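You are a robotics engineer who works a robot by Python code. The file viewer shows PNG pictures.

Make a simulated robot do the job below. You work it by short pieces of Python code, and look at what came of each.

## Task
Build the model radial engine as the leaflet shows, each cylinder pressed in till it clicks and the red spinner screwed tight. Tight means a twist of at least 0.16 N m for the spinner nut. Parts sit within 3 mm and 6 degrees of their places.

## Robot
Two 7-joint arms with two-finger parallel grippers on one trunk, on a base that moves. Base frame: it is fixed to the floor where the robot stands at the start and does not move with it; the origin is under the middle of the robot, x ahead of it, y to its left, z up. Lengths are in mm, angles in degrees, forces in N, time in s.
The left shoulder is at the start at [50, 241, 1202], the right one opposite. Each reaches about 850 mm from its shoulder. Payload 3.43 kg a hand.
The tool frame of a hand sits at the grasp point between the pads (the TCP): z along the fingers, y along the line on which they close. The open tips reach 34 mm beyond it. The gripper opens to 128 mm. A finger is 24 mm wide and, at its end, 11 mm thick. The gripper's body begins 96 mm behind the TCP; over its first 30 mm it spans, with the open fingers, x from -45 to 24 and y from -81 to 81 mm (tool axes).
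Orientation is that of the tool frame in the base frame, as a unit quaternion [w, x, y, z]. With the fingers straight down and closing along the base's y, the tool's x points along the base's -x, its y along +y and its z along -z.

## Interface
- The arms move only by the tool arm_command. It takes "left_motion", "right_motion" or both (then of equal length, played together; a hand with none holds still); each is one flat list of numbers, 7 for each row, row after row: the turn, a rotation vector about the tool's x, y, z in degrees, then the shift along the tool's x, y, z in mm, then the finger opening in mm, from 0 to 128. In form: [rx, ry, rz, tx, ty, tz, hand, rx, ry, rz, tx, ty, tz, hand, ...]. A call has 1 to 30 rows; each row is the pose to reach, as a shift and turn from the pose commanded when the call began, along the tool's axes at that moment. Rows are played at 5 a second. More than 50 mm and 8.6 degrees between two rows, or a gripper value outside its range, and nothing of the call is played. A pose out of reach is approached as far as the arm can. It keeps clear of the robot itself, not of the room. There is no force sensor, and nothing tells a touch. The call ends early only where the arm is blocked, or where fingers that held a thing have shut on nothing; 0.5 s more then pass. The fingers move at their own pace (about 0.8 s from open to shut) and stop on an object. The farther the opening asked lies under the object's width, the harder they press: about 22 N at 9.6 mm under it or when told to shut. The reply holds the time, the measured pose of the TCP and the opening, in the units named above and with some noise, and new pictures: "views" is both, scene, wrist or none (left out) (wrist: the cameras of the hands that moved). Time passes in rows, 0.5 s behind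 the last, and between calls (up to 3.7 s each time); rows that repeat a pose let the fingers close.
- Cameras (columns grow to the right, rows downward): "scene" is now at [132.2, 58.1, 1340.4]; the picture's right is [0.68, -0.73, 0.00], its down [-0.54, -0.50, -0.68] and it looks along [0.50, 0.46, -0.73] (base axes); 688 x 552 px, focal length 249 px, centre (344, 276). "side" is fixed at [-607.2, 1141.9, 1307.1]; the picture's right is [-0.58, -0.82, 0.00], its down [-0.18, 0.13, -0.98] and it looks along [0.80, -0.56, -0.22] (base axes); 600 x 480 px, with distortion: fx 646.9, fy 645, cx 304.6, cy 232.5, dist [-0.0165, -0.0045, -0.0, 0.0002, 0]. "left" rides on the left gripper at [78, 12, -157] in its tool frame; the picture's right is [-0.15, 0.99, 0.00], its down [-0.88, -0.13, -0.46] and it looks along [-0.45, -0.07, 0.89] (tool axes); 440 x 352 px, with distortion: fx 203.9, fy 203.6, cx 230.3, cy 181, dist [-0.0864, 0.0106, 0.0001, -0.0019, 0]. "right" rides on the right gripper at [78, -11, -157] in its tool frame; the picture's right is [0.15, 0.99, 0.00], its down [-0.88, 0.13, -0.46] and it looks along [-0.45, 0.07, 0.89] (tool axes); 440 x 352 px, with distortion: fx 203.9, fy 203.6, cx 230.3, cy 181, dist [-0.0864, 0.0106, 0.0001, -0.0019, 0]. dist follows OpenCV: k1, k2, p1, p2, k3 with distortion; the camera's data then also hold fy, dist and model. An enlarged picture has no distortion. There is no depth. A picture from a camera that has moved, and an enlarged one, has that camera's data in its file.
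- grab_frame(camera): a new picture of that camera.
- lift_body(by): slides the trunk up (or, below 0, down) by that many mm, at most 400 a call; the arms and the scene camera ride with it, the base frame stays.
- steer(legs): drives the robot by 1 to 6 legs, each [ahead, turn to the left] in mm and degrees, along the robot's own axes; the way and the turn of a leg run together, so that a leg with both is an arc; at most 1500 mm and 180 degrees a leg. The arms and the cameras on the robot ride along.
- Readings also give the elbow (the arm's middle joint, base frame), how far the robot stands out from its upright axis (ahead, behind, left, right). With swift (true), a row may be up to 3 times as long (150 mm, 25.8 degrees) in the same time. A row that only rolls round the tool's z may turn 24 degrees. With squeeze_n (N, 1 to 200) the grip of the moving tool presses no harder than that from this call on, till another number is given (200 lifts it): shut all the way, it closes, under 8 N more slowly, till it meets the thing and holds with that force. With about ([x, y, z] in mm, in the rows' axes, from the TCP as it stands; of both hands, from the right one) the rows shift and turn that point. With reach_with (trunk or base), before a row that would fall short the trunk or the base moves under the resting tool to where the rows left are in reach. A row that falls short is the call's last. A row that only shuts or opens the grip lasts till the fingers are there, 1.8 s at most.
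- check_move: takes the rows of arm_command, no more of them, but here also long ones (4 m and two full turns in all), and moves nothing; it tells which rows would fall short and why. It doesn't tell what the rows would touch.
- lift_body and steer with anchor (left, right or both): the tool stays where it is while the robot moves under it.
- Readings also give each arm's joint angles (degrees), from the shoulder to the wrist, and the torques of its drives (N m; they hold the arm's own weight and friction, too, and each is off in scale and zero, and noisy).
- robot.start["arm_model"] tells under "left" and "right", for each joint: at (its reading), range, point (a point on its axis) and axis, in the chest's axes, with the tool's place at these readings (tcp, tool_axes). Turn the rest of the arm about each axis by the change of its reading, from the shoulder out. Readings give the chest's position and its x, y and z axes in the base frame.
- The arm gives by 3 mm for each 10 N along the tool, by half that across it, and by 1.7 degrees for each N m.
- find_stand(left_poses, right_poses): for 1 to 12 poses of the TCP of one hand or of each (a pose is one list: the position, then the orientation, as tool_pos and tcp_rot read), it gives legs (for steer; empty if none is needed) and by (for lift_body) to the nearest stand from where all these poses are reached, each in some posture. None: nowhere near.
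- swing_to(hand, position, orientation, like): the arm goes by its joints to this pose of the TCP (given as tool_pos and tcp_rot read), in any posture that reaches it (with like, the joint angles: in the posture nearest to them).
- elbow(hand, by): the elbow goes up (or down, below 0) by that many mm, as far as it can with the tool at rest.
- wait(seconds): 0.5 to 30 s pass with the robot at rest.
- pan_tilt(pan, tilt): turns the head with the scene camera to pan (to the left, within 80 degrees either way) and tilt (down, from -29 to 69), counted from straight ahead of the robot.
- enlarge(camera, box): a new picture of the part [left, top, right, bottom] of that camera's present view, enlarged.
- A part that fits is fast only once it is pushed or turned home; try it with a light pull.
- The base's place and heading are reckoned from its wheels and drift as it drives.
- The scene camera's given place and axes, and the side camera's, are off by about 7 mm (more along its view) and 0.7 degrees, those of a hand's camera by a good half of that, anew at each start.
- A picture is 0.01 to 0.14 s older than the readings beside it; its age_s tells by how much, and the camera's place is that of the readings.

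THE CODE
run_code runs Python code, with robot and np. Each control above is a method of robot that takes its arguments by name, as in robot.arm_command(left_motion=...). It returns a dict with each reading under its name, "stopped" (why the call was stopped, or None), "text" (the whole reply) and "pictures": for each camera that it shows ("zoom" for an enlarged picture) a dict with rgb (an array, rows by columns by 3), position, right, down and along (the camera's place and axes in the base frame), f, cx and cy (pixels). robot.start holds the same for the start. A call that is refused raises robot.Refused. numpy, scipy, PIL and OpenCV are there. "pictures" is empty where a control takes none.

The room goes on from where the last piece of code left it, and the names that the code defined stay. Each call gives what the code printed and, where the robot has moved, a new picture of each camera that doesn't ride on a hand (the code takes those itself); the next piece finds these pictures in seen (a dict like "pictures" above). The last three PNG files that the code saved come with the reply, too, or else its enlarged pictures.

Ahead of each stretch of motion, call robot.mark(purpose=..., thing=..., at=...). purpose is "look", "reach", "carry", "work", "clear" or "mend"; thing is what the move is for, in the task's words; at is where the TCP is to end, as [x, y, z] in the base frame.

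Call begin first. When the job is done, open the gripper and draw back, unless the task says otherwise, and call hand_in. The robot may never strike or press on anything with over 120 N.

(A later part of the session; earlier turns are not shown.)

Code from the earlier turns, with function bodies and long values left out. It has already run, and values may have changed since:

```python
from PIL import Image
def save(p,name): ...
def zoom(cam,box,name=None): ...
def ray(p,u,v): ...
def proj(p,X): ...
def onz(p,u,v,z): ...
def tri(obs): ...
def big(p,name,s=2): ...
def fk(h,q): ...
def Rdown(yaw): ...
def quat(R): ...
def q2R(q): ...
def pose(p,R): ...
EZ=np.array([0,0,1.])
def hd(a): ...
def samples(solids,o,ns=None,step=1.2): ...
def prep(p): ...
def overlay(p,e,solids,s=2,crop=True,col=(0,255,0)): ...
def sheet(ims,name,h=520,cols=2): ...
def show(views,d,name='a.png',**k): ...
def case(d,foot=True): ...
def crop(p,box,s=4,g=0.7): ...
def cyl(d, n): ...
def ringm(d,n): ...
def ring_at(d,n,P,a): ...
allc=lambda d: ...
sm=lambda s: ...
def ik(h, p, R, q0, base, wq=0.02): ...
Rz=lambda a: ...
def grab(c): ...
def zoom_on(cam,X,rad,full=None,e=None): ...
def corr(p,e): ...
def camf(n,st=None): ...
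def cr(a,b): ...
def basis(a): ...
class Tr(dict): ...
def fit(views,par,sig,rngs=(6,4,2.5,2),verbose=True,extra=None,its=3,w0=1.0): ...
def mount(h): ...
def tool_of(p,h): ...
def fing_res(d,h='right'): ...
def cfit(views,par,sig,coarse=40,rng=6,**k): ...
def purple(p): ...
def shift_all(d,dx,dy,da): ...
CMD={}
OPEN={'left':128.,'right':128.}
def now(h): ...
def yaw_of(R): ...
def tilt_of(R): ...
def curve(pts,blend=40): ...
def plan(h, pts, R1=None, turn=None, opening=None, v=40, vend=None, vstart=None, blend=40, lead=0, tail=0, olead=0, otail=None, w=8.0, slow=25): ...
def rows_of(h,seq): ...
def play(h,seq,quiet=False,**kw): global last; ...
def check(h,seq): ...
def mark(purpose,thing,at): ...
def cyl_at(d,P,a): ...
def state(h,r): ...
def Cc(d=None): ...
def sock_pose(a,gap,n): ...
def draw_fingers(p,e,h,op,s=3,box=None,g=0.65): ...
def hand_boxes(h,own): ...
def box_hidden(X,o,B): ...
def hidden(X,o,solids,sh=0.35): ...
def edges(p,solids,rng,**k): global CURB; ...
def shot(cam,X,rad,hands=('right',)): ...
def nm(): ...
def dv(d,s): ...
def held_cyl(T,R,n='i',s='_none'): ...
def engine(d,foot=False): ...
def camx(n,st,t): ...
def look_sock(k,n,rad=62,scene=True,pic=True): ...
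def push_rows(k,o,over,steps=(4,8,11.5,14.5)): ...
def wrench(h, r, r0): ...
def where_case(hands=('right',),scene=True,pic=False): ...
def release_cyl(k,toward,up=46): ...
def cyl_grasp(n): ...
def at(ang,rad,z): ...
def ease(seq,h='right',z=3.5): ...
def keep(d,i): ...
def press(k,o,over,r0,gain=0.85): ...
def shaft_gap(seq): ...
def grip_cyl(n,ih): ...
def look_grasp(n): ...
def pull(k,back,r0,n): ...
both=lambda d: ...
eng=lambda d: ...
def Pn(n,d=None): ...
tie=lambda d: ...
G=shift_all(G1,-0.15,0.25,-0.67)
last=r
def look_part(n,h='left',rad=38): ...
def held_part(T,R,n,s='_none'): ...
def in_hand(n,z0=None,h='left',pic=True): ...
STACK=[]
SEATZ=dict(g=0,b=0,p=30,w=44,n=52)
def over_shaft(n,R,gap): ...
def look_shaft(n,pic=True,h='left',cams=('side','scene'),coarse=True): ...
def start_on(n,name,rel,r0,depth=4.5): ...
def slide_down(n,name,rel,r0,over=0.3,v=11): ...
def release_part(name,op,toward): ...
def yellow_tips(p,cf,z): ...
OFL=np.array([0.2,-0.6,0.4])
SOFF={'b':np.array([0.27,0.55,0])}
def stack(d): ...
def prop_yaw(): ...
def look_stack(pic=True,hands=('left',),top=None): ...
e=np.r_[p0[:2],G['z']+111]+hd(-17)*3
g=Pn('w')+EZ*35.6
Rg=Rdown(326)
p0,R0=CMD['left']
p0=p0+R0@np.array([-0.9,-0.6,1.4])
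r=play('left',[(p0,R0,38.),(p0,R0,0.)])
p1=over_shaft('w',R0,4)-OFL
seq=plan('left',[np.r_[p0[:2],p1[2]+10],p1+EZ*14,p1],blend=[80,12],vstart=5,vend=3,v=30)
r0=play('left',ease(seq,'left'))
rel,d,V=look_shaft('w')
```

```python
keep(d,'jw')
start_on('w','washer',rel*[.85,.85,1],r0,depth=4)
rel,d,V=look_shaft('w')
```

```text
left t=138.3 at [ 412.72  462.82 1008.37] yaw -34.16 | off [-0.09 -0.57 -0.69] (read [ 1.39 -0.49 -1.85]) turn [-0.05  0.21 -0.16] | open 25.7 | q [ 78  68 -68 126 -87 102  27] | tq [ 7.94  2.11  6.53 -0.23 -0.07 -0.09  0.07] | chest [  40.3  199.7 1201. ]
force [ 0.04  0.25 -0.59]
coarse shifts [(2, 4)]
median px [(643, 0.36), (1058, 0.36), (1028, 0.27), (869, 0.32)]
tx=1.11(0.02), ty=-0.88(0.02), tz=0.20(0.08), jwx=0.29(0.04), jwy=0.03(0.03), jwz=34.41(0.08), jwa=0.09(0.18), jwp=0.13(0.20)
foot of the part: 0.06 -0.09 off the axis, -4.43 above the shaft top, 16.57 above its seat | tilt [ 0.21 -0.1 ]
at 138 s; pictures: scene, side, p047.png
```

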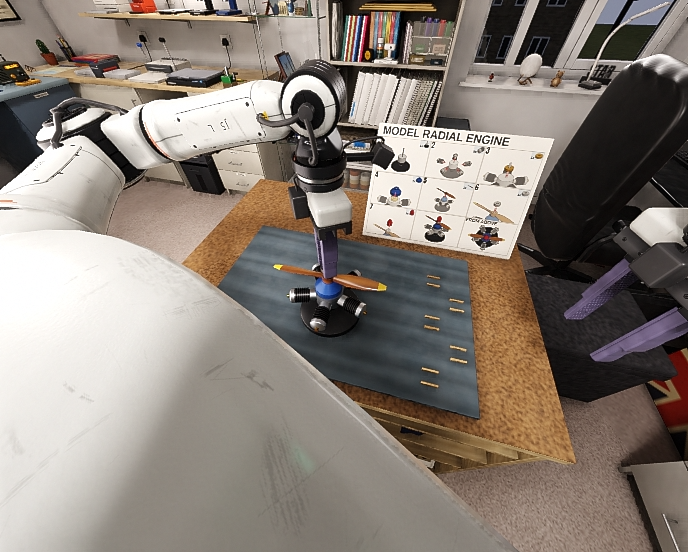

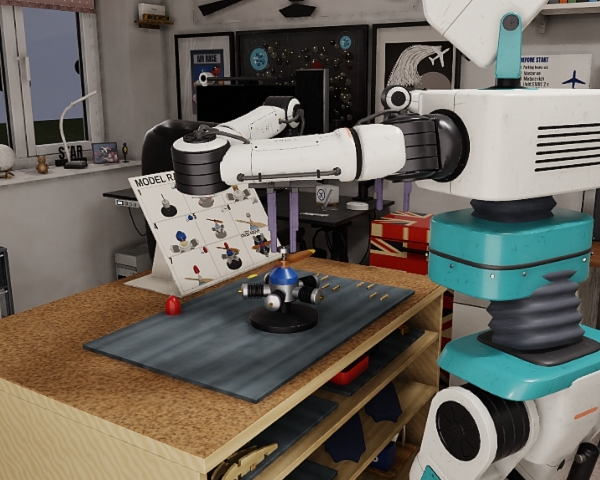

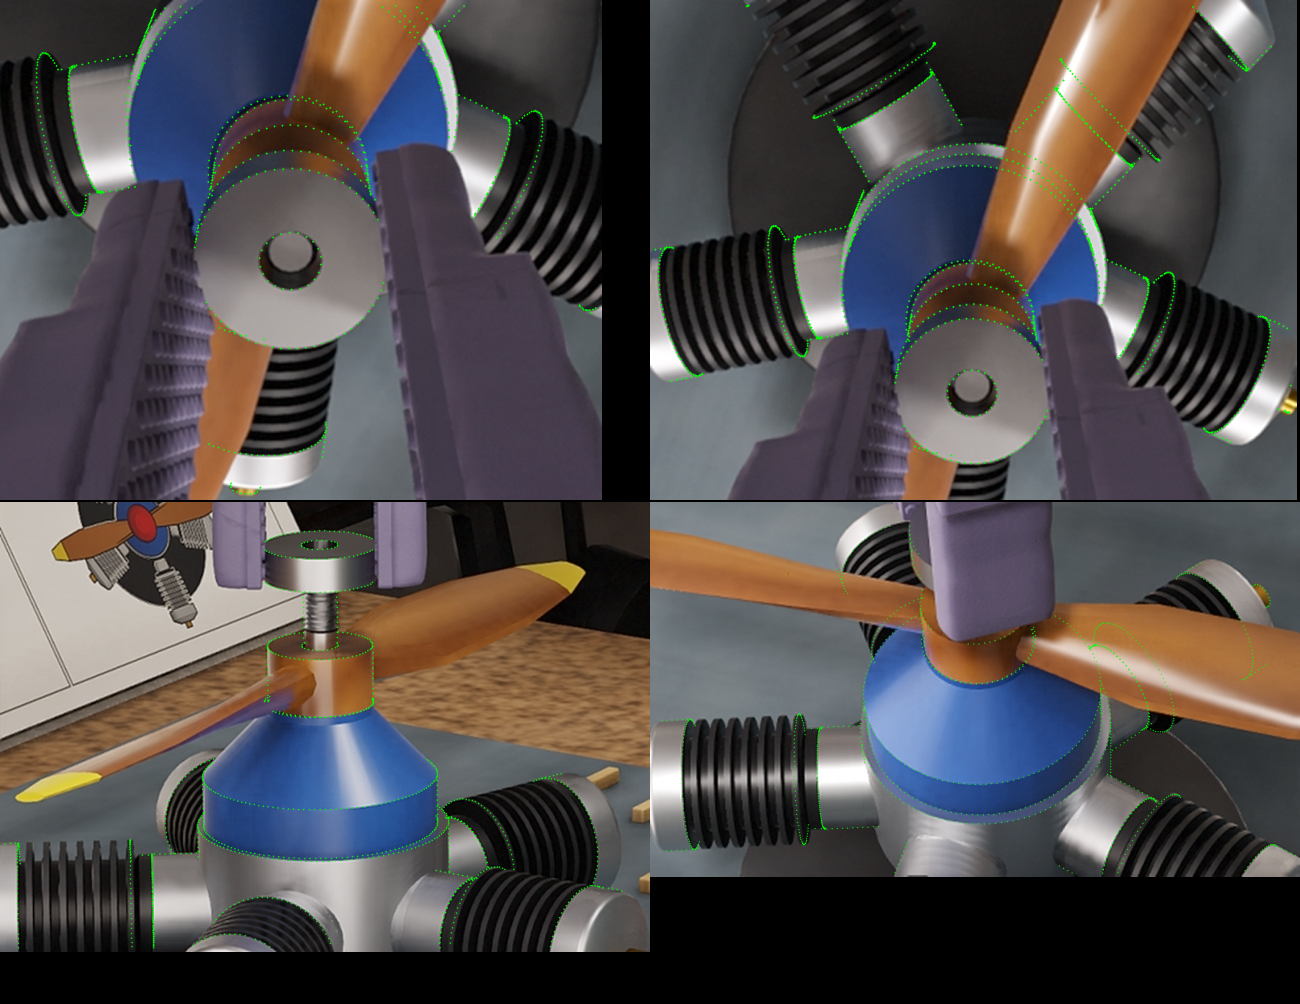

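```python
keep(d,'jw')
p0,R0=CMD['left']; tot=rel[2]-44; mark('carry','washer',p0-EZ*tot)
r=play('left',[(p0-EZ*z,R0,0.) for z in (3,8,13,15.5,tot)]); print('force',wrench('left',r,r0))
rel,d,V=look_shaft('w')
ps_=zoom_on('side',Pn('n')+EZ*20,30); im=ps_['rgb'].astype(float); m=(im[...,0]>1.9*im[...,1]+8)&(im[...,0]>30)&(im[...,1]<1.5*im[...,2]+4)
q=corr(ps_,camf('D','u')(G)); k_=(Pn('n')-q['position'])@q['along']/q['f']
out=[]
for z in (2,8,14,16,18,20,23,26,29,32,35,37,39,40):
    u,v=proj(q,Pn('n')+EZ*z)[0]; xs=np.where(m[int(round(v))])[0]
    if len(xs): out.append((z,round((xs.max()-xs.min()+1)*k_/2,2)))
print(out); Image.fromarray(crop(ps_,[0,0,600,480],1.5,.7)).save(nm())
```

```text
left t=139.5 at [412.24 462.12 995.68] yaw -34.09 | off [-0.57 -1.27  3.19] (read [-0.51 -0.09  3.32]) turn [-0.17  0.03 -0.09] | open 25.7 | q [ 77  68 -68 126 -88 100  26] | tq [ 5.58  1.94  4.66 -1.19 -0.57 -0.16  0.03] | chest [  39.5  199.2 1200.9]
force [ 2.03  0.99 -9.1 ]
coarse shifts [(2, 2)]
median px [(641, 0.42), (1048, 0.38), (1106, 0.31), (899, 0.35)]
tx=0.80(0.02), ty=-0.01(0.02), tz=0.52(0.08), jwx=0.15(0.05), jwy=-0.03(0.04), jwz=34.74(0.08), jwa=0.25(0.20), jwp=0.36(0.21)
foot of the part: -0.70 0.14 off the axis, -17.13 above the shaft top, 3.87 above its seat | tilt [ 0.04 -0.27]
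[(2, np.float64(16.26)), (8, np.float64(15.71)), (14, np.float64(16.13)), (16, np.float64(16.13)), (18, np.float64(15.78)), (20, np.float64(15.3)), (23, np.float64(14.54)), (26, np.float64(13.37)), (29, np.float64(11.3)), (32, np.float64(9.58)), (35, np.float64(6.41)), (37, np.float64(3.72)), (39, np.float64(0.62))]
at 140 s; pictures: scene, side, p048.png, p049.png
```

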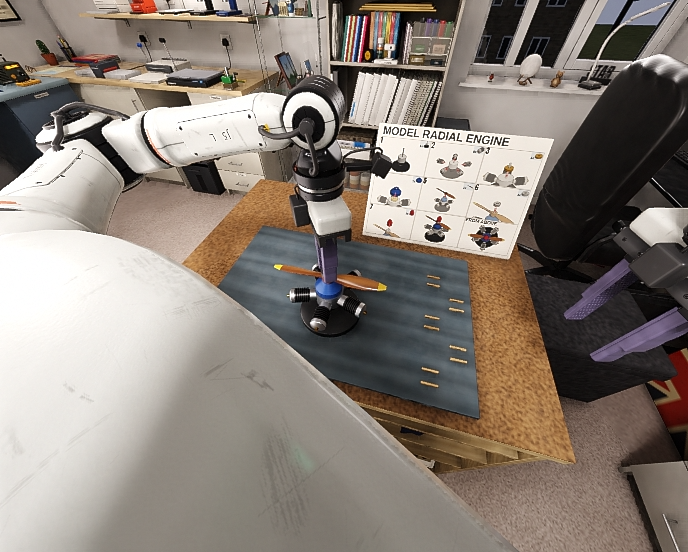

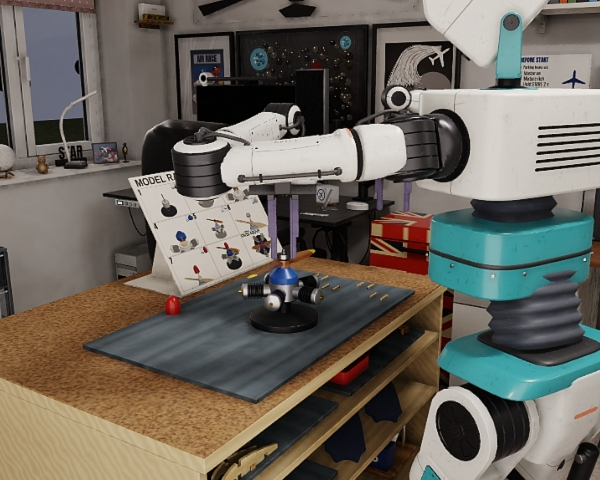

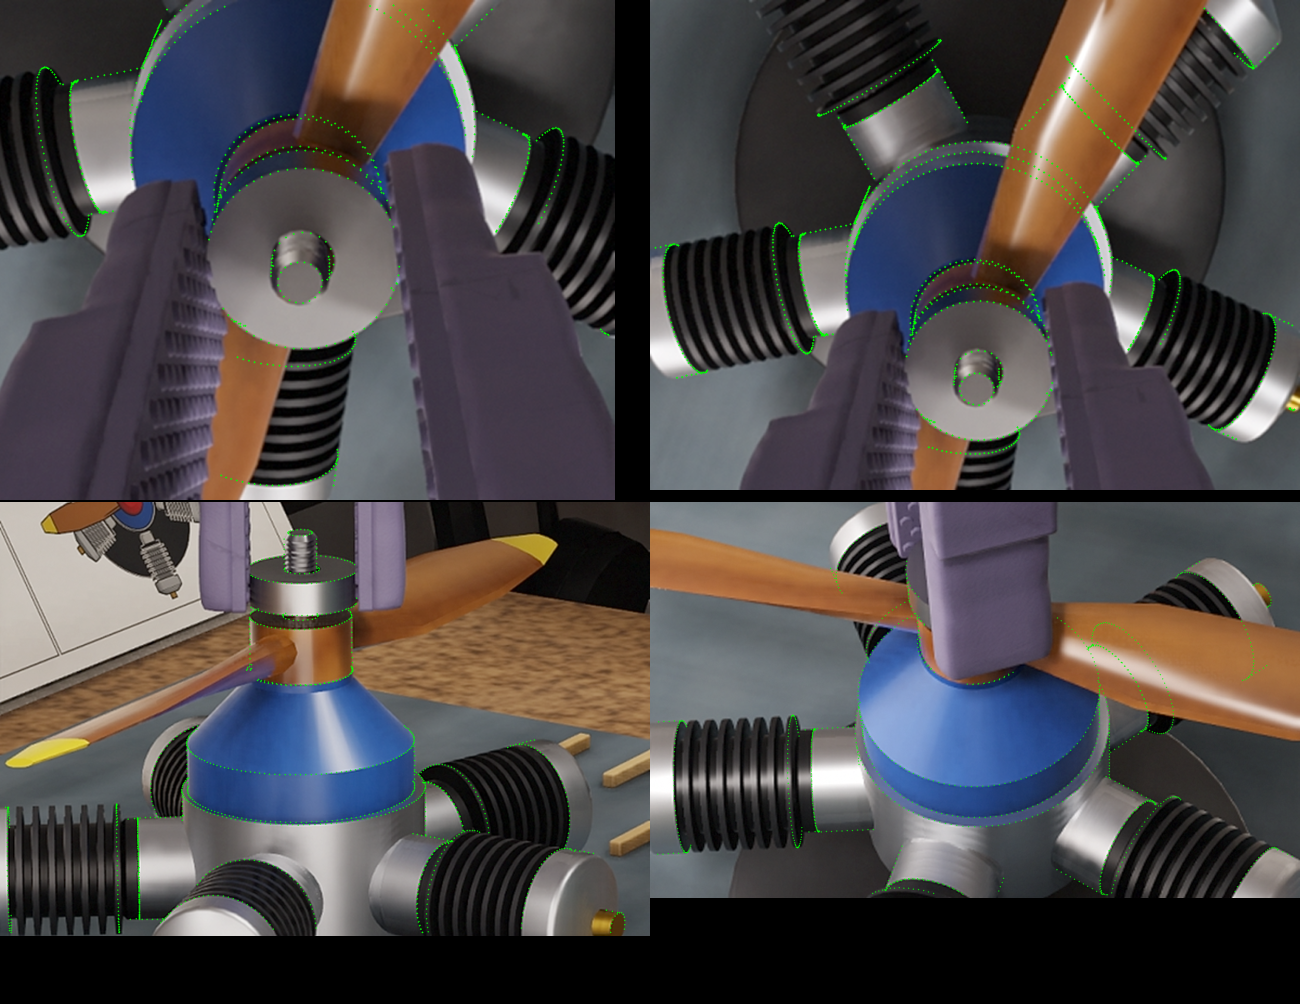

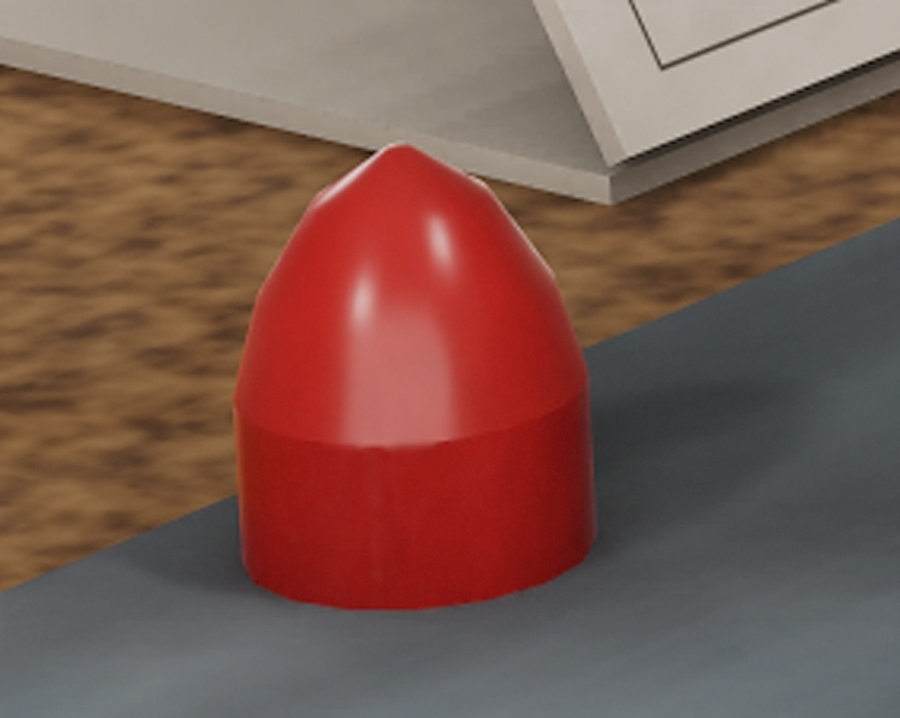

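```python
keep(d,'jw')
p0,R0=CMD['left']; e=p0+np.array([0.3,-0.05,3.6]); mark('mend','washer',e)
r=play('left',[(e,R0,0.)]); print('force',wrench('left',r,r0))
rel,d,V=look_shaft('w',pic=False); Image.fromarray(V[2][0]['rgb']).save(nm())
```

```text
left t=140.1 at [414.48 462.97 995.01] yaw -34.27 | off [ 1.37 -0.37 -1.07] (read [ 0.59 -1.04 -0.98]) turn [-0.18  0.08 -0.27] | open 25.7 | q [ 77  68 -70 126 -88 100  26] | tq [ 8.18  1.41  6.75 -0.73 -0.2   0.22  0.11] | chest [  41.4  199.8 1202.2]
force [0.03 1.38 0.45]
coarse shifts [(-2, -2)]
median px [(621, 0.43), (1059, 0.4), (1100, 0.3), (897, 0.34)]
tx=-0.81(0.02), ty=-0.42(0.02), tz=0.59(0.08), jwx=0.19(0.04), jwy=0.02(0.04), jwz=34.56(0.09), jwa=0.30(0.19), jwp=0.22(0.21)
foot of the part: -0.09 0.51 off the axis, -17.54 above the shaft top, 3.46 above its seat | tilt [ 0.21 -0.17]
at 140 s; pictures: scene, side, p050.png
```

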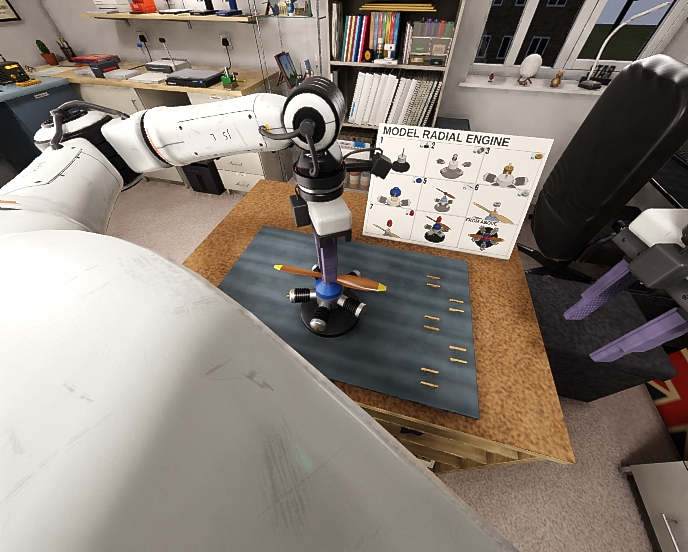

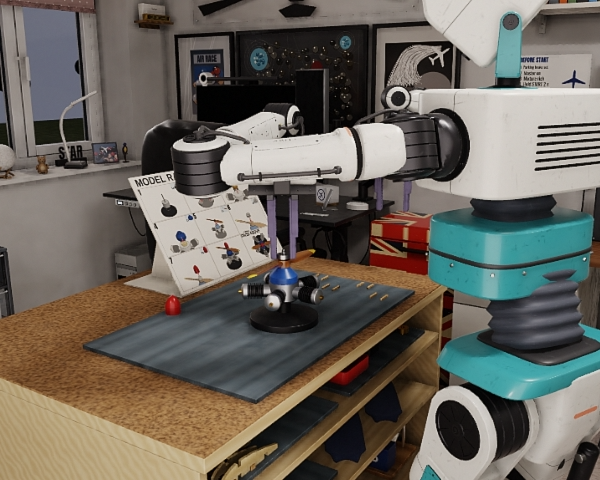

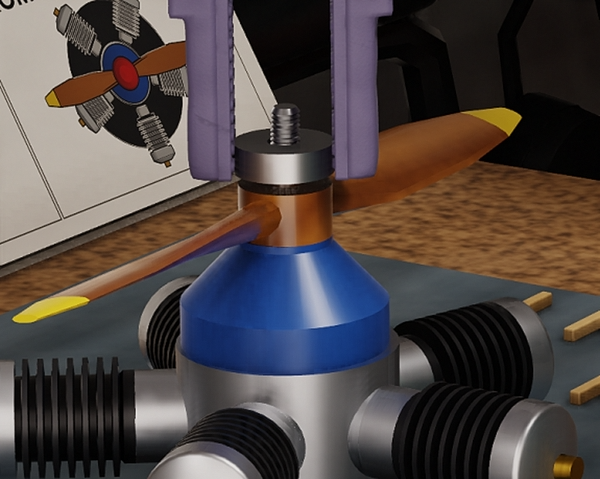

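```python
p0,R0=CMD['left']; e=p0+np.array([0,-0.3,-3.5]); mark('carry','washer',e)
r=play('left',[((p0+e)/2,R0,0.),(e,R0,0.)]); print('force',wrench('left',r,r0))
rel,d,V=look_shaft('w',pic=False); Image.fromarray(V[2][0]['rgb']).save(nm()); pp=prop_yaw()
```

```text
left t=140.8 at [413.93 463.01 992.65] yaw -34.17 | off [ 0.82 -0.03  0.07] (read [-0.11 -1.04  0.22]) turn [-0.06  0.1  -0.17] | open 25.7 | q [ 77  68 -70 126 -89  99  26] | tq [ 8.08  2.3   6.38 -0.12 -0.07 -0.06  0.07] | chest [  41.4  199.9 1202.3]
force [-0.07  0.35 -0.69]
coarse shifts [(-2, 2)]
median px [(615, 0.4), (1045, 0.39), (1133, 0.31), (888, 0.35)]
tx=-0.14(0.02), ty=-0.67(0.02), tz=0.30(0.08), jwx=0.21(0.05), jwy=-0.00(0.04), jwz=34.51(0.08), jwa=0.25(0.20), jwp=0.20(0.21)
foot of the part: 0.04 0.38 off the axis, -20.15 above the shaft top, 0.85 above its seat | tilt [ 0.2  -0.25]
propeller tips [(106.1, 0.06), (107.4, -0.01)]
at 141 s; pictures: scene, side, p051.png
```

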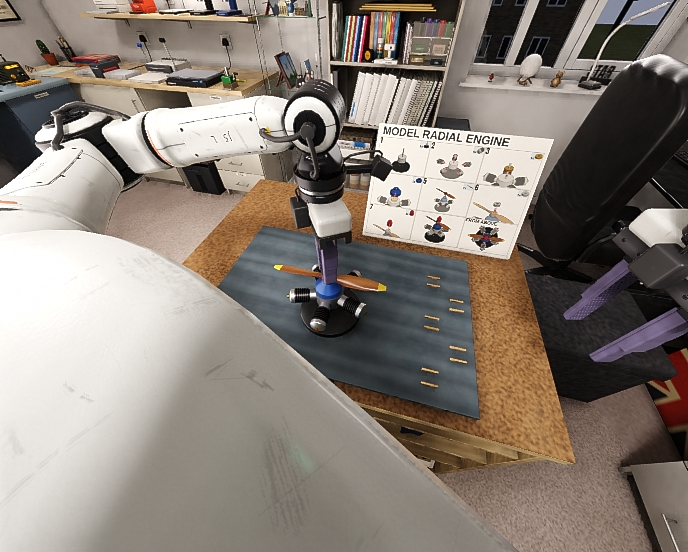

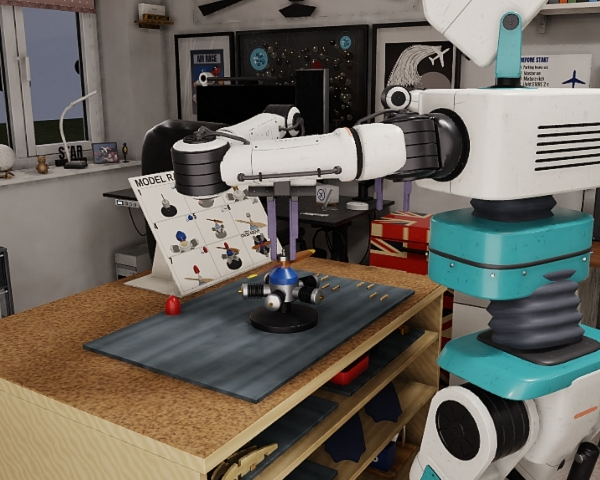

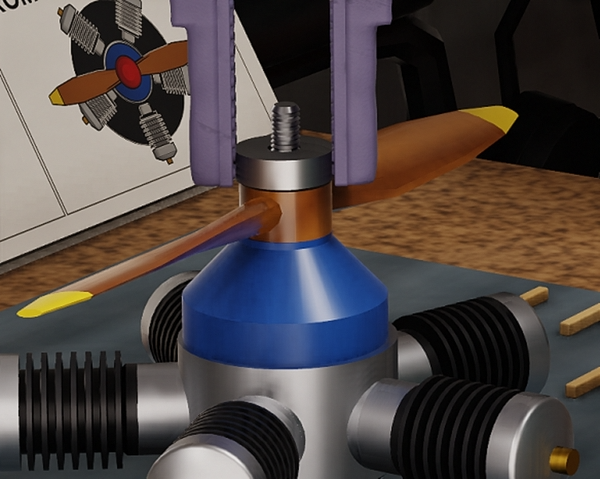

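```python
_ring0=ring_at
def ring_at(d,n,P,a):
    if n!='n': return _ring0(d,n,P,a)
    return [(P,a,d['nh1'],d['nr'],d['nr'],'01so'),(P+a*d['nh1'],a,d['nh2']-d['nh1'],d['nr'],d['nr2'],'so'),(P+a*d['nh2'],a,d['nh3']-d['nh2'],d['nr2'],d['nr3'],'so'),(P+a*d['nh3'],a,d['nh4']-d['nh3'],d['nr3'],0.3,'so')]
G.update(nh1=15,nr=15.6,nh2=25.4,nr2=13.2,nh3=35,nr3=7.1,nh4=39)
release_part('washer',52.,hd(43)*3)
STACK.append('w'); d=look_stack(pic=False); SOFF['w']=dv(d,'q')*[1,1,0]
g=Pn('n')+EZ*36.5; Rg=Rdown(400); p0=CMD['left'][0]
seq=plan('left',[p0+hd(43)*70+EZ*4,g+EZ*105,g+[0,0.2,0]],Rg,turn=74,lead=10,tail=55,blend=[30,50],vstart=14,vend=3,v=34)
mark('reach','red spinner',g); r=play('left',seq)
X=Pn('n')+EZ*18; HL=('left',); m=sm('n')
VS=[(ps_,camx('D','u','_d'),m),(shot('left',X,36,HL),camf('L','t'),m),(shot('scene',X,36,HL),camx('S',None,'_s'),m)]
sg={'t'+c:(0,1.2) for c in 'xyz'}; sg.update({'_d0':(0,1.),'_d1':(0,1.),'_s0':(0,.7),'_s1':(0,.7)})
d=fit(VS,G,sg,rngs=(10,6),verbose=False); sg.update({k:1 for k in 'nh1 nr nh2 nr2 nh3 nr3 nh4'.split()}); d=fit(VS,d,sg,rngs=(6,4,3,2))
for k in 'nh1 nr nh2 nr2 nh3 nr3 nh4'.split(): G[k]=d[k]
show(VS,d,nm(),cols=3,h=450)
ih=look_part('n')
```

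```text
median px [(915, 0.27), (949, 0.32), (946, 0.37)]
tx=0.02(0.03), ty=-0.60(0.03), tz=0.12(0.14), qx=-0.08(0.04), qy=0.43(0.04), qz=-0.05(0.04), qa=-0.05(0.21), qp=-0.28(0.22)
left t=145.4 at [587.25 625.67 865.79] yaw 39.98 | off [-0.14 -1.26  0.21] (read [-0.08 -0.43 -0.48]) turn [-0.14  0.25 -0.02] | open 52.0 | q [ 69  57 -75  67 -99  84  53] | tq [12.02  4.18  6.66  0.58 -0.08 -0.09  0.05] | chest [  40.4  199.8 1200. ]
median px [(155, 0.47), (137, 0.42), (143, 0.38)]
tx=1.23(0.12), ty=0.43(0.07), tz=0.52(0.34), nh1=15.69(0.05), nr=15.97(0.02), nh2=24.16(0.34), nr2=13.49(0.15), nh3=34.15(0.47), nr3=7.63(0.31), nh4=38.98(0.23)
coarse shifts [(-2, 6)]
median px [(140, 0.36)]
tx=1.21(0.09), ty=0.44(0.05), tz=0.54(0.27)
foot of the part in the tool frame [-0.25 -1.13 37.26]
at 145 s; pictures: scene, side, p052.png, p053.png
```

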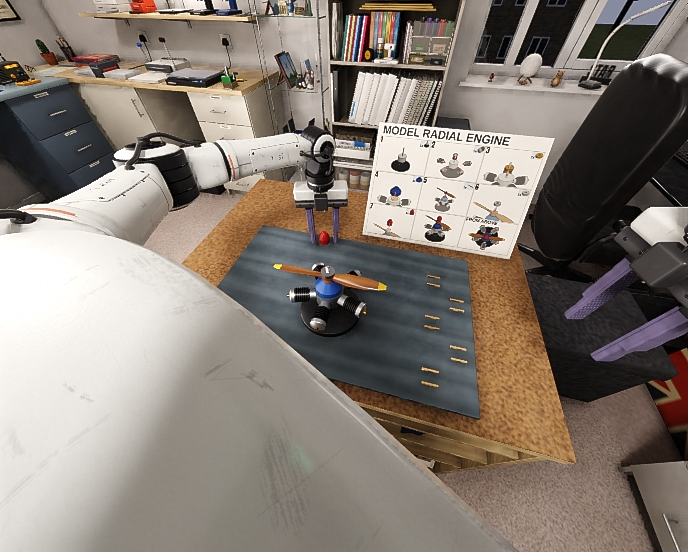

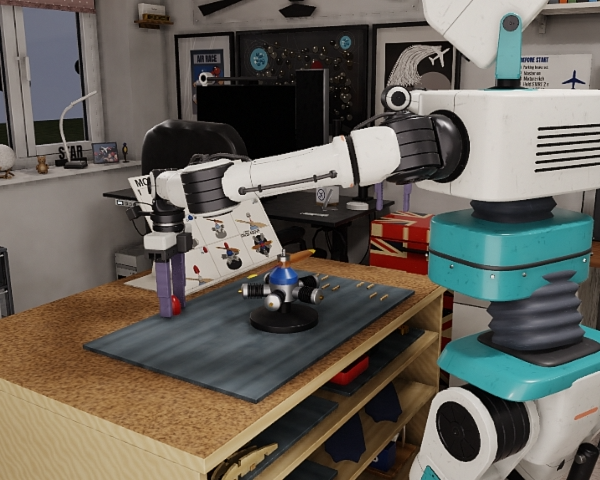

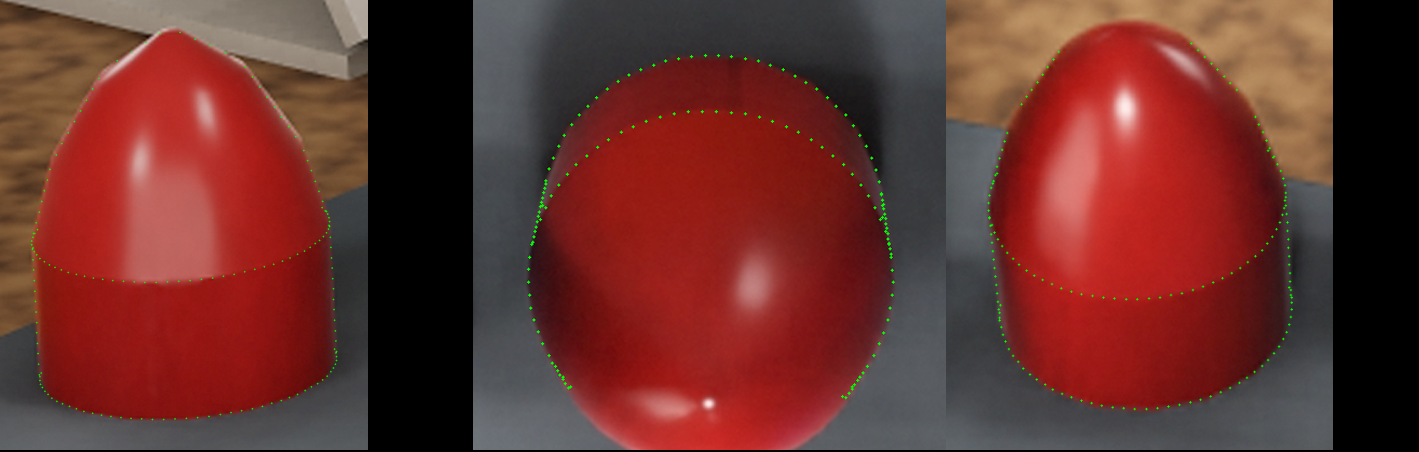

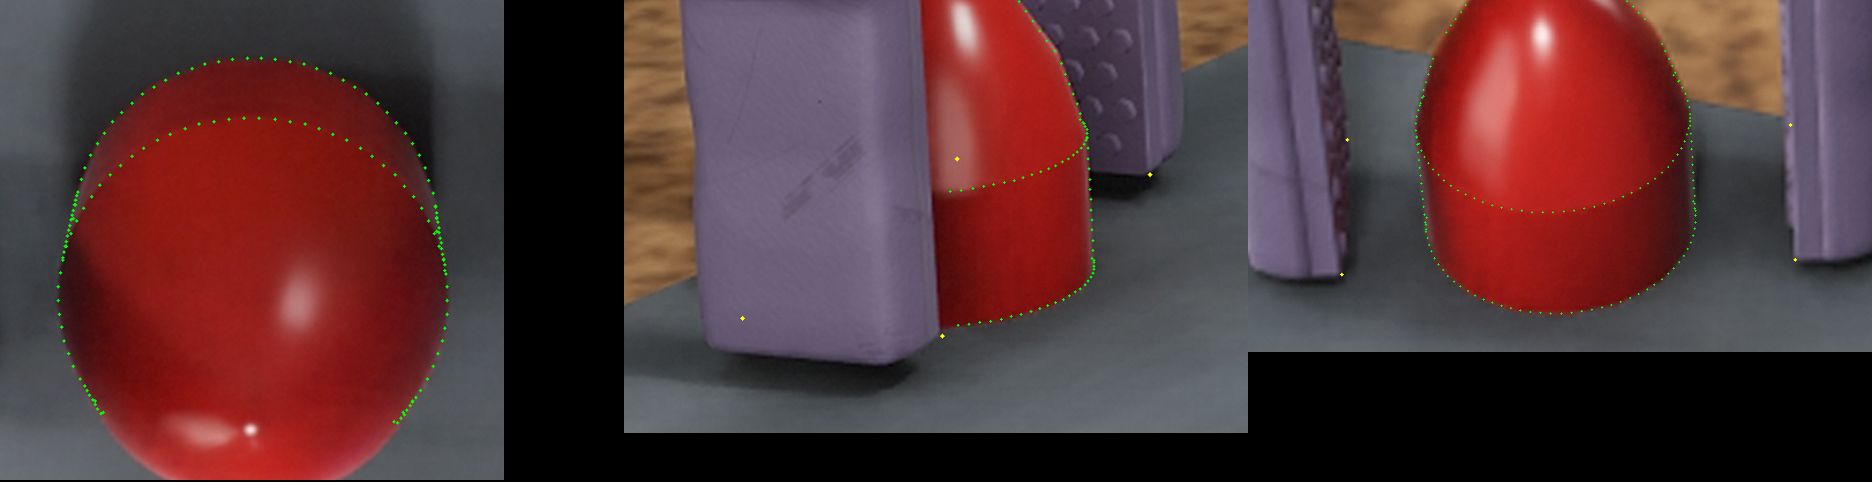

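```python
p0,R0=CMD['left']; p0=p0+R0@np.array([-0.3,-1.1,1.0]); mark('reach','red spinner',p0)
r=play('left',[(p0,R0,42.),(p0,R0,0.)]); assert 29<r['left_opening']<32.5
in_hand('n',36.3,pic=True)
R1=Rdown(462); p1=over_shaft('n',R1,3.5)-np.array([0.5,-0.7,0])
seq=plan('left',[np.r_[p0[:2],p1[2]+8],p1+EZ*14,p1],R1,turn=62,lead=25,tail=20,blend=[90,12],vstart=5,vend=3,v=30)
check('left',seq)
test=[seq[3],seq[7],seq[-1]]+[(p1-EZ*6,Rdown(y),0.) for y in (420,380,340,300,260,230)]
rows=rows_of('left',test); rows+=[0,0,400-180]+rows[-4:]; rows+=[0,0,400-138]+rows[-4:]
print(robot.check_move(left_motion=rows)['text'])
```

```text
left t=146.3 at [585.53 627.67 865.62] yaw 40.00 | off [-0.91  0.09  1.04] (read [ 0.05 -1.48  1.42]) turn [ 0.01  0.11 -0.  ] | open 30.7 | q [  69   57  -75   68 -100   84   53] | tq [12.2   3.73  6.91  0.51  0.03 -0.06  0.06] | chest [  40.4  199.9 1200. ]
coarse shifts [(0, -6)]
median px [(108, 0.43)]
jnx=0.86(0.11), jny=-0.00(0.06), jnz=36.28(0.31), jna=0.42(0.25), jnp=-0.18(0.22)
15 rows: every row is in reach
every row is in reach
at 146 s; pictures: scene, side, p054.png
```

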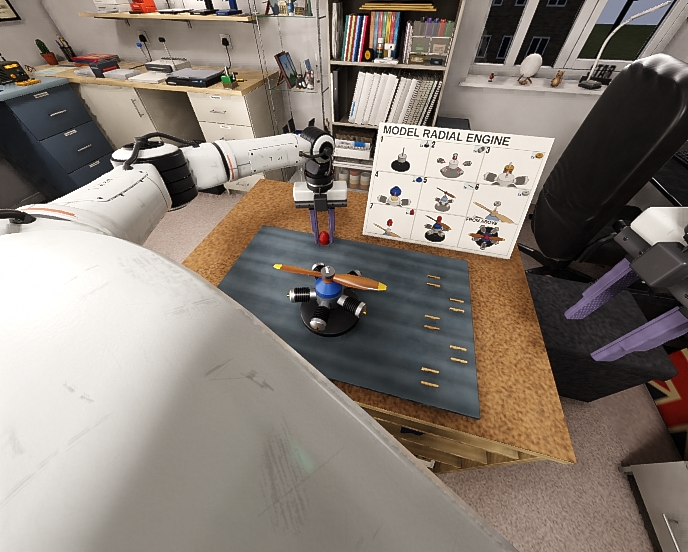

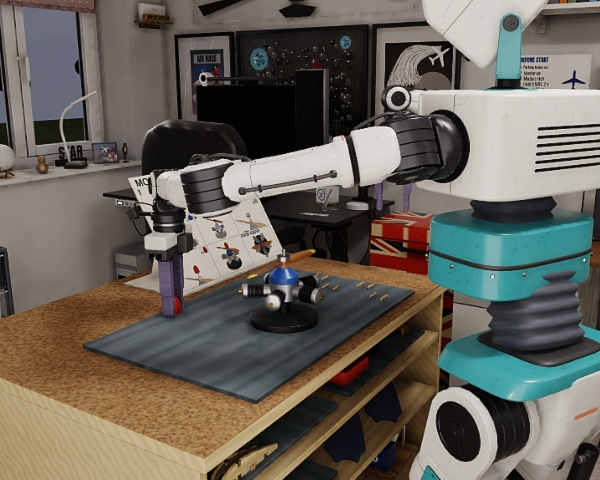

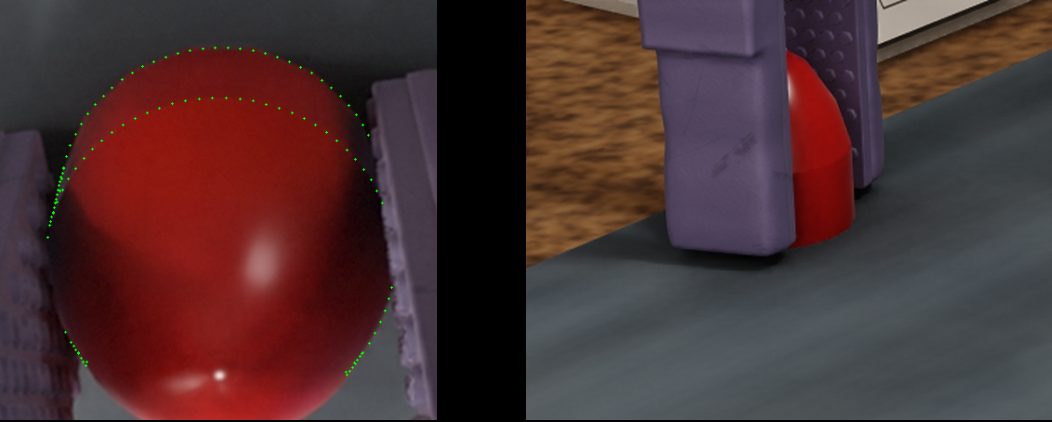

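```python
mark('carry','red spinner',p1-EZ*6)
r0=play('left',ease(seq,'left'))
rel,d,V=look_shaft('n')
```

```text
left t=149.9 at [ 414.94  460.31 1018.03] yaw 101.88 | off [ 1.4  -1.36 -0.33] (read [-0.04 -0.97 -0.06]) turn [ 0.11  0.16 -0.12] | open 30.7 | q [ 80  67 -68 126 -85 103 163] | tq [ 8.04  1.65  6.8  -0.66 -0.09 -0.03  0.02] | chest [  40.4  199.9 1200.3]
coarse shifts [(2, 0)]
median px [(921, 0.4), (1211, 0.41), (992, 0.27), (940, 0.32)]
tx=-0.98(0.02), ty=-0.18(0.03), tz=0.12(0.09), jnx=0.69(0.05), jny=-0.08(0.05), jnz=36.91(0.10), jna=-0.02(0.20), jnp=0.06(0.20)
foot of the part: -0.22 -0.94 off the axis, 2.67 above the shaft top, 15.67 above its seat | tilt [ 0.22 -0.12]
at 150 s; pictures: scene, side, p055.png
```

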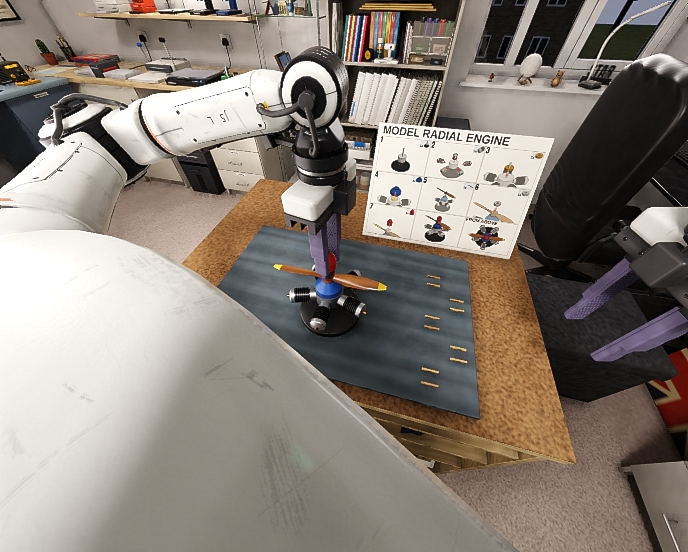

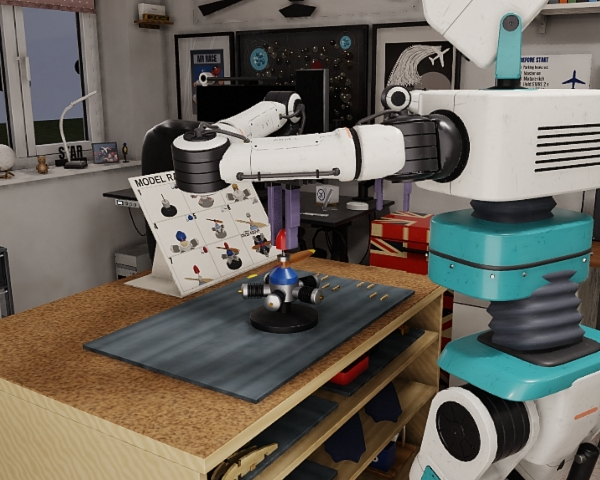

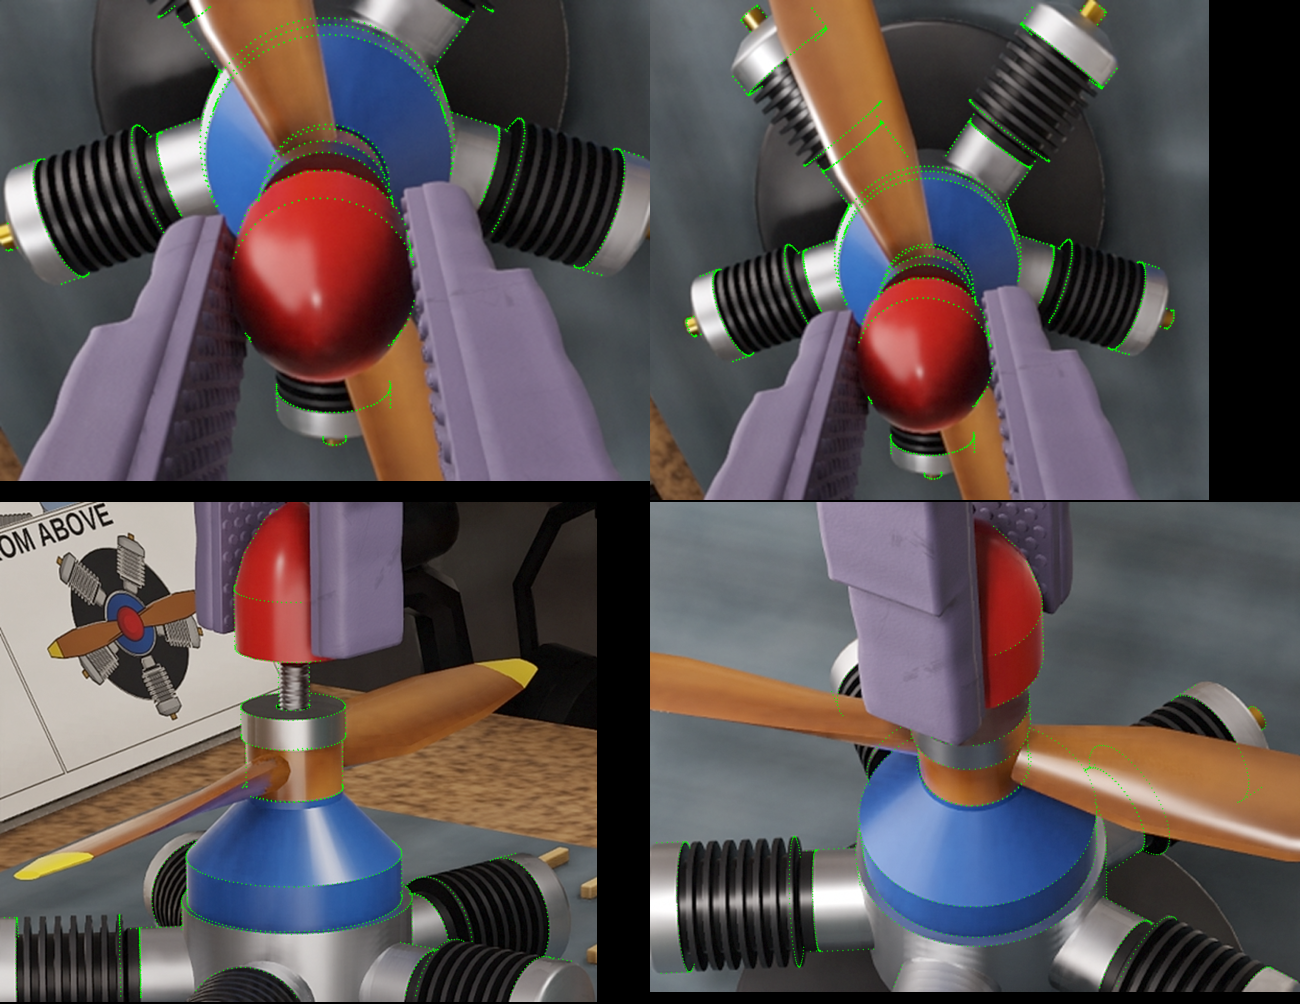

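```python
keep(d,'jn')
start_on('n','red spinner',rel*[.9,.9,1],r0,depth=4.5)
rel,d,V=look_shaft('n',pic=False); Image.fromarray(V[2][0]['rgb']).save(nm())
```

```text
left t=151.0 at [ 413.84  462.31 1012.24] yaw 101.88 | off [ 0.1  -0.2   1.04] (read [0.46 0.38 0.91]) turn [ 0.04  0.09 -0.12] | open 30.7 | q [ 79  68 -68 126 -86 102 163] | tq [ 8.25  2.    6.68 -0.68 -0.09  0.05  0.08] | chest [  40.5  199.9 1200.3]
force [-0.15  0.33  0.08]
coarse shifts [(-2, -2)]
median px [(895, 0.47), (1142, 0.4), (1053, 0.28), (926, 0.33)]
tx=0.57(0.02), ty=-0.71(0.03), tz=-0.47(0.09), jnx=0.74(0.06), jny=-0.09(0.05), jnz=36.72(0.10), jna=-0.55(0.22), jnp=0.06(0.21)
foot of the part: 0.25 0.53 off the axis, -3.55 above the shaft top, 9.45 above its seat | tilt [ 0.26 -0.57]
at 151 s; pictures: scene, side, p056.png
```

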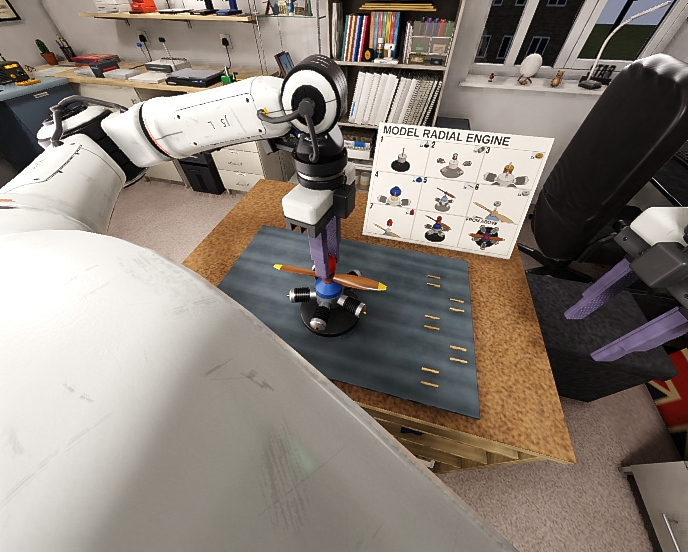

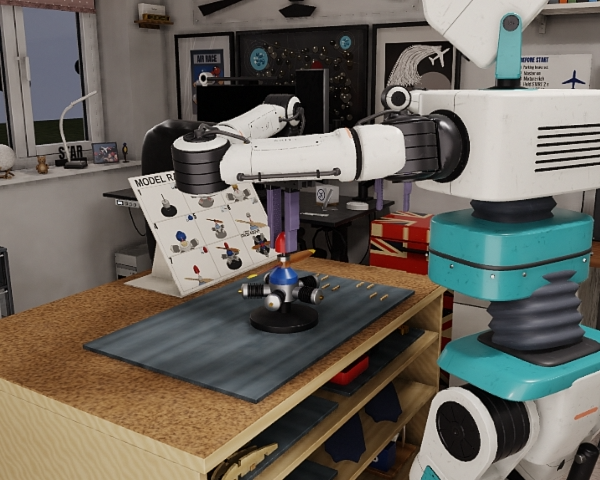

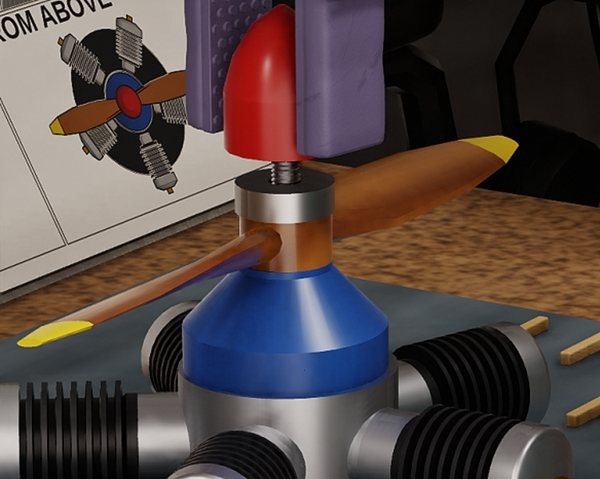

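```python
p0,R0=CMD['left']; e=p0+np.array([-0.15,-0.3,-4.5]); mark('carry','red spinner',e)
r=play('left',[(p0+(e-p0)*f,R0,0.) for f in (.4,.75,1)]); print('force',wrench('left',r,r0))
rel,d,V=look_shaft('n',pic=False); Image.fromarray(V[2][0]['rgb']).save(nm())
```

```text
left t=151.8 at [ 413.34  461.22 1008.04] yaw 101.99 | off [-0.25 -1.    1.34] (read [-0.19 -0.22  1.11]) turn [ 0.04  0.11 -0.01] | open 30.7 | q [ 79  68 -68 126 -87 102 163] | tq [ 6.71  0.84  5.59 -0.51 -0.18  0.08  0.16] | chest [  40.2  199.7 1200.4]
force [ 0.06  0.33 -4.47]
coarse shifts [(0, 0)]
median px [(886, 0.39), (1142, 0.38), (1069, 0.31), (941, 0.3)]
tx=0.67(0.02), ty=-0.10(0.03), tz=0.30(0.08), jnx=0.62(0.05), jny=-0.05(0.05), jnz=37.14(0.10), jna=0.07(0.20), jnp=-0.05(0.20)
foot of the part: -0.09 -0.07 off the axis, -7.39 above the shaft top, 5.61 above its seat | tilt [0.04 0.02]
at 152 s; pictures: scene, side, p057.png
```

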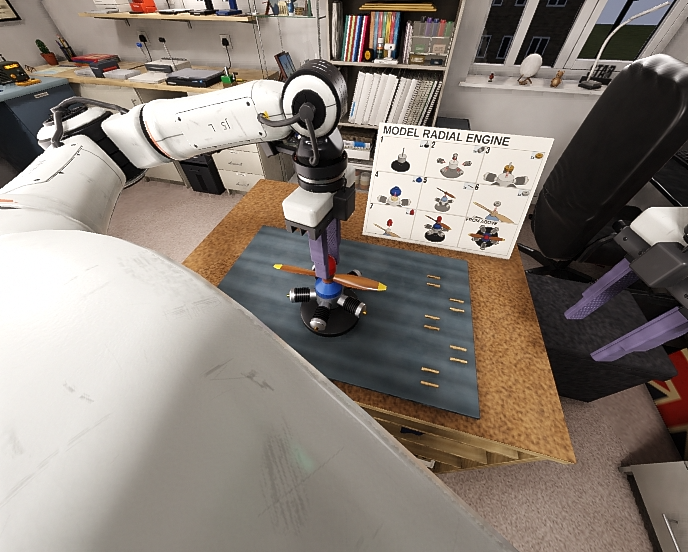

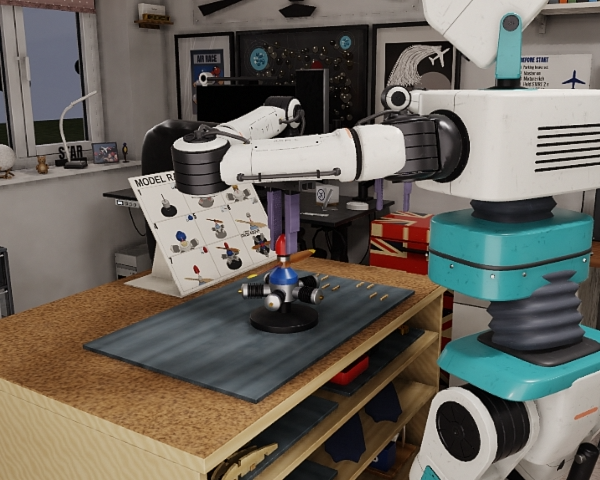

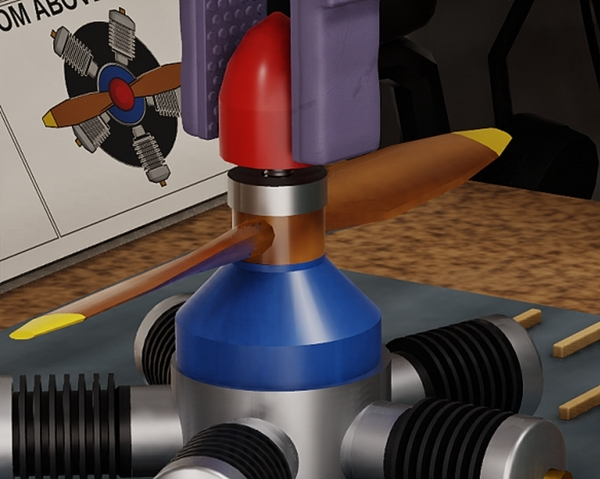

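```python
keep(d,'jn')
def twist(angles,dz,op,ecc=None,quiet=False,**kw):
    # rolls about the spinner's axis; angles are clockwise from above, counted from the present pose
    global last
    p0,R0=CMD['left']; ecc=np.zeros(3) if ecc is None else np.array([ecc[0],ecc[1],0.]); rows=[]
    ops=op if not np.isscalar(op) else [op]*len(angles)
    for a,o in zip(angles,ops):
        Rr=Rz(a); t=ecc-Rr@ecc+np.array([0,0,dz*a/angles[-1]]); rows+=[0,0,a,*t,o]
    r=robot.arm_command(left_motion=[round(float(x),3) for x in rows],**kw); last=r
    CMD['left']=(p0+R0@t,R0@Rr); OPEN['left']=ops[-1]
    extra=[l for l in r['text'].split('\n') if l.split(':')[0] not in r]
    if extra: print('NOTE',extra)
    state('left',r)
    if r['stopped']: print('STOPPED',r['stopped']); CMD['left']=now('left'); raise RuntimeError('stopped')
    print('force',wrench('left',r,r0)); return r
def ramp(total,step=23.5,first=10,lastv=10):
    n=int(np.ceil((abs(total)-first-lastv)/step)); return list(np.sign(total)*np.cumsum([first]+[(abs(total)-first-lastv)/n]*n+[lastv]))
mark('work','red spinner',CMD['left'][0]-EZ*1.8)
try:
    r=twist(ramp(324),1.8,0.,ecc=[0.65,0])
except robot.Refused as e: print('refused',e)
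else:
    rel,d,V=look_shaft('n'); pp=prop_yaw()
```

```text
left t=155.2 at [ 414.13  461.03 1006.53] yaw 138.00 | off [ 0.19 -1.38  1.64] (read [-0.14  0.78  2.41]) turn [-0.11  0.1  -0.  ] | open 30.7 | q [  77   67  -66  126  -87  102 -161] | tq [ 6.3   1.76  4.75 -0.04  0.01 -0.11  0.03] | chest [  40.6  199.1 1201.8]
force [-0.35 -0.48 -6.88]
coarse shifts [(0, 0)]
median px [(491, 0.39), (872, 0.44), (1065, 0.33), (917, 0.3)]
tx=0.21(0.02), ty=0.48(0.02), tz=0.46(0.10), jnx=0.61(0.05), jny=0.05(0.05), jnz=36.94(0.11), jna=0.39(0.19), jnp=-0.21(0.18)
foot of the part: -0.00 0.09 off the axis, -8.53 above the shaft top, 4.47 above its seat | tilt [-0.33  0.21]
propeller tips [(106.1, 0.06), (107.5, -0.13)]
at 155 s; pictures: scene, side, p058.png
```

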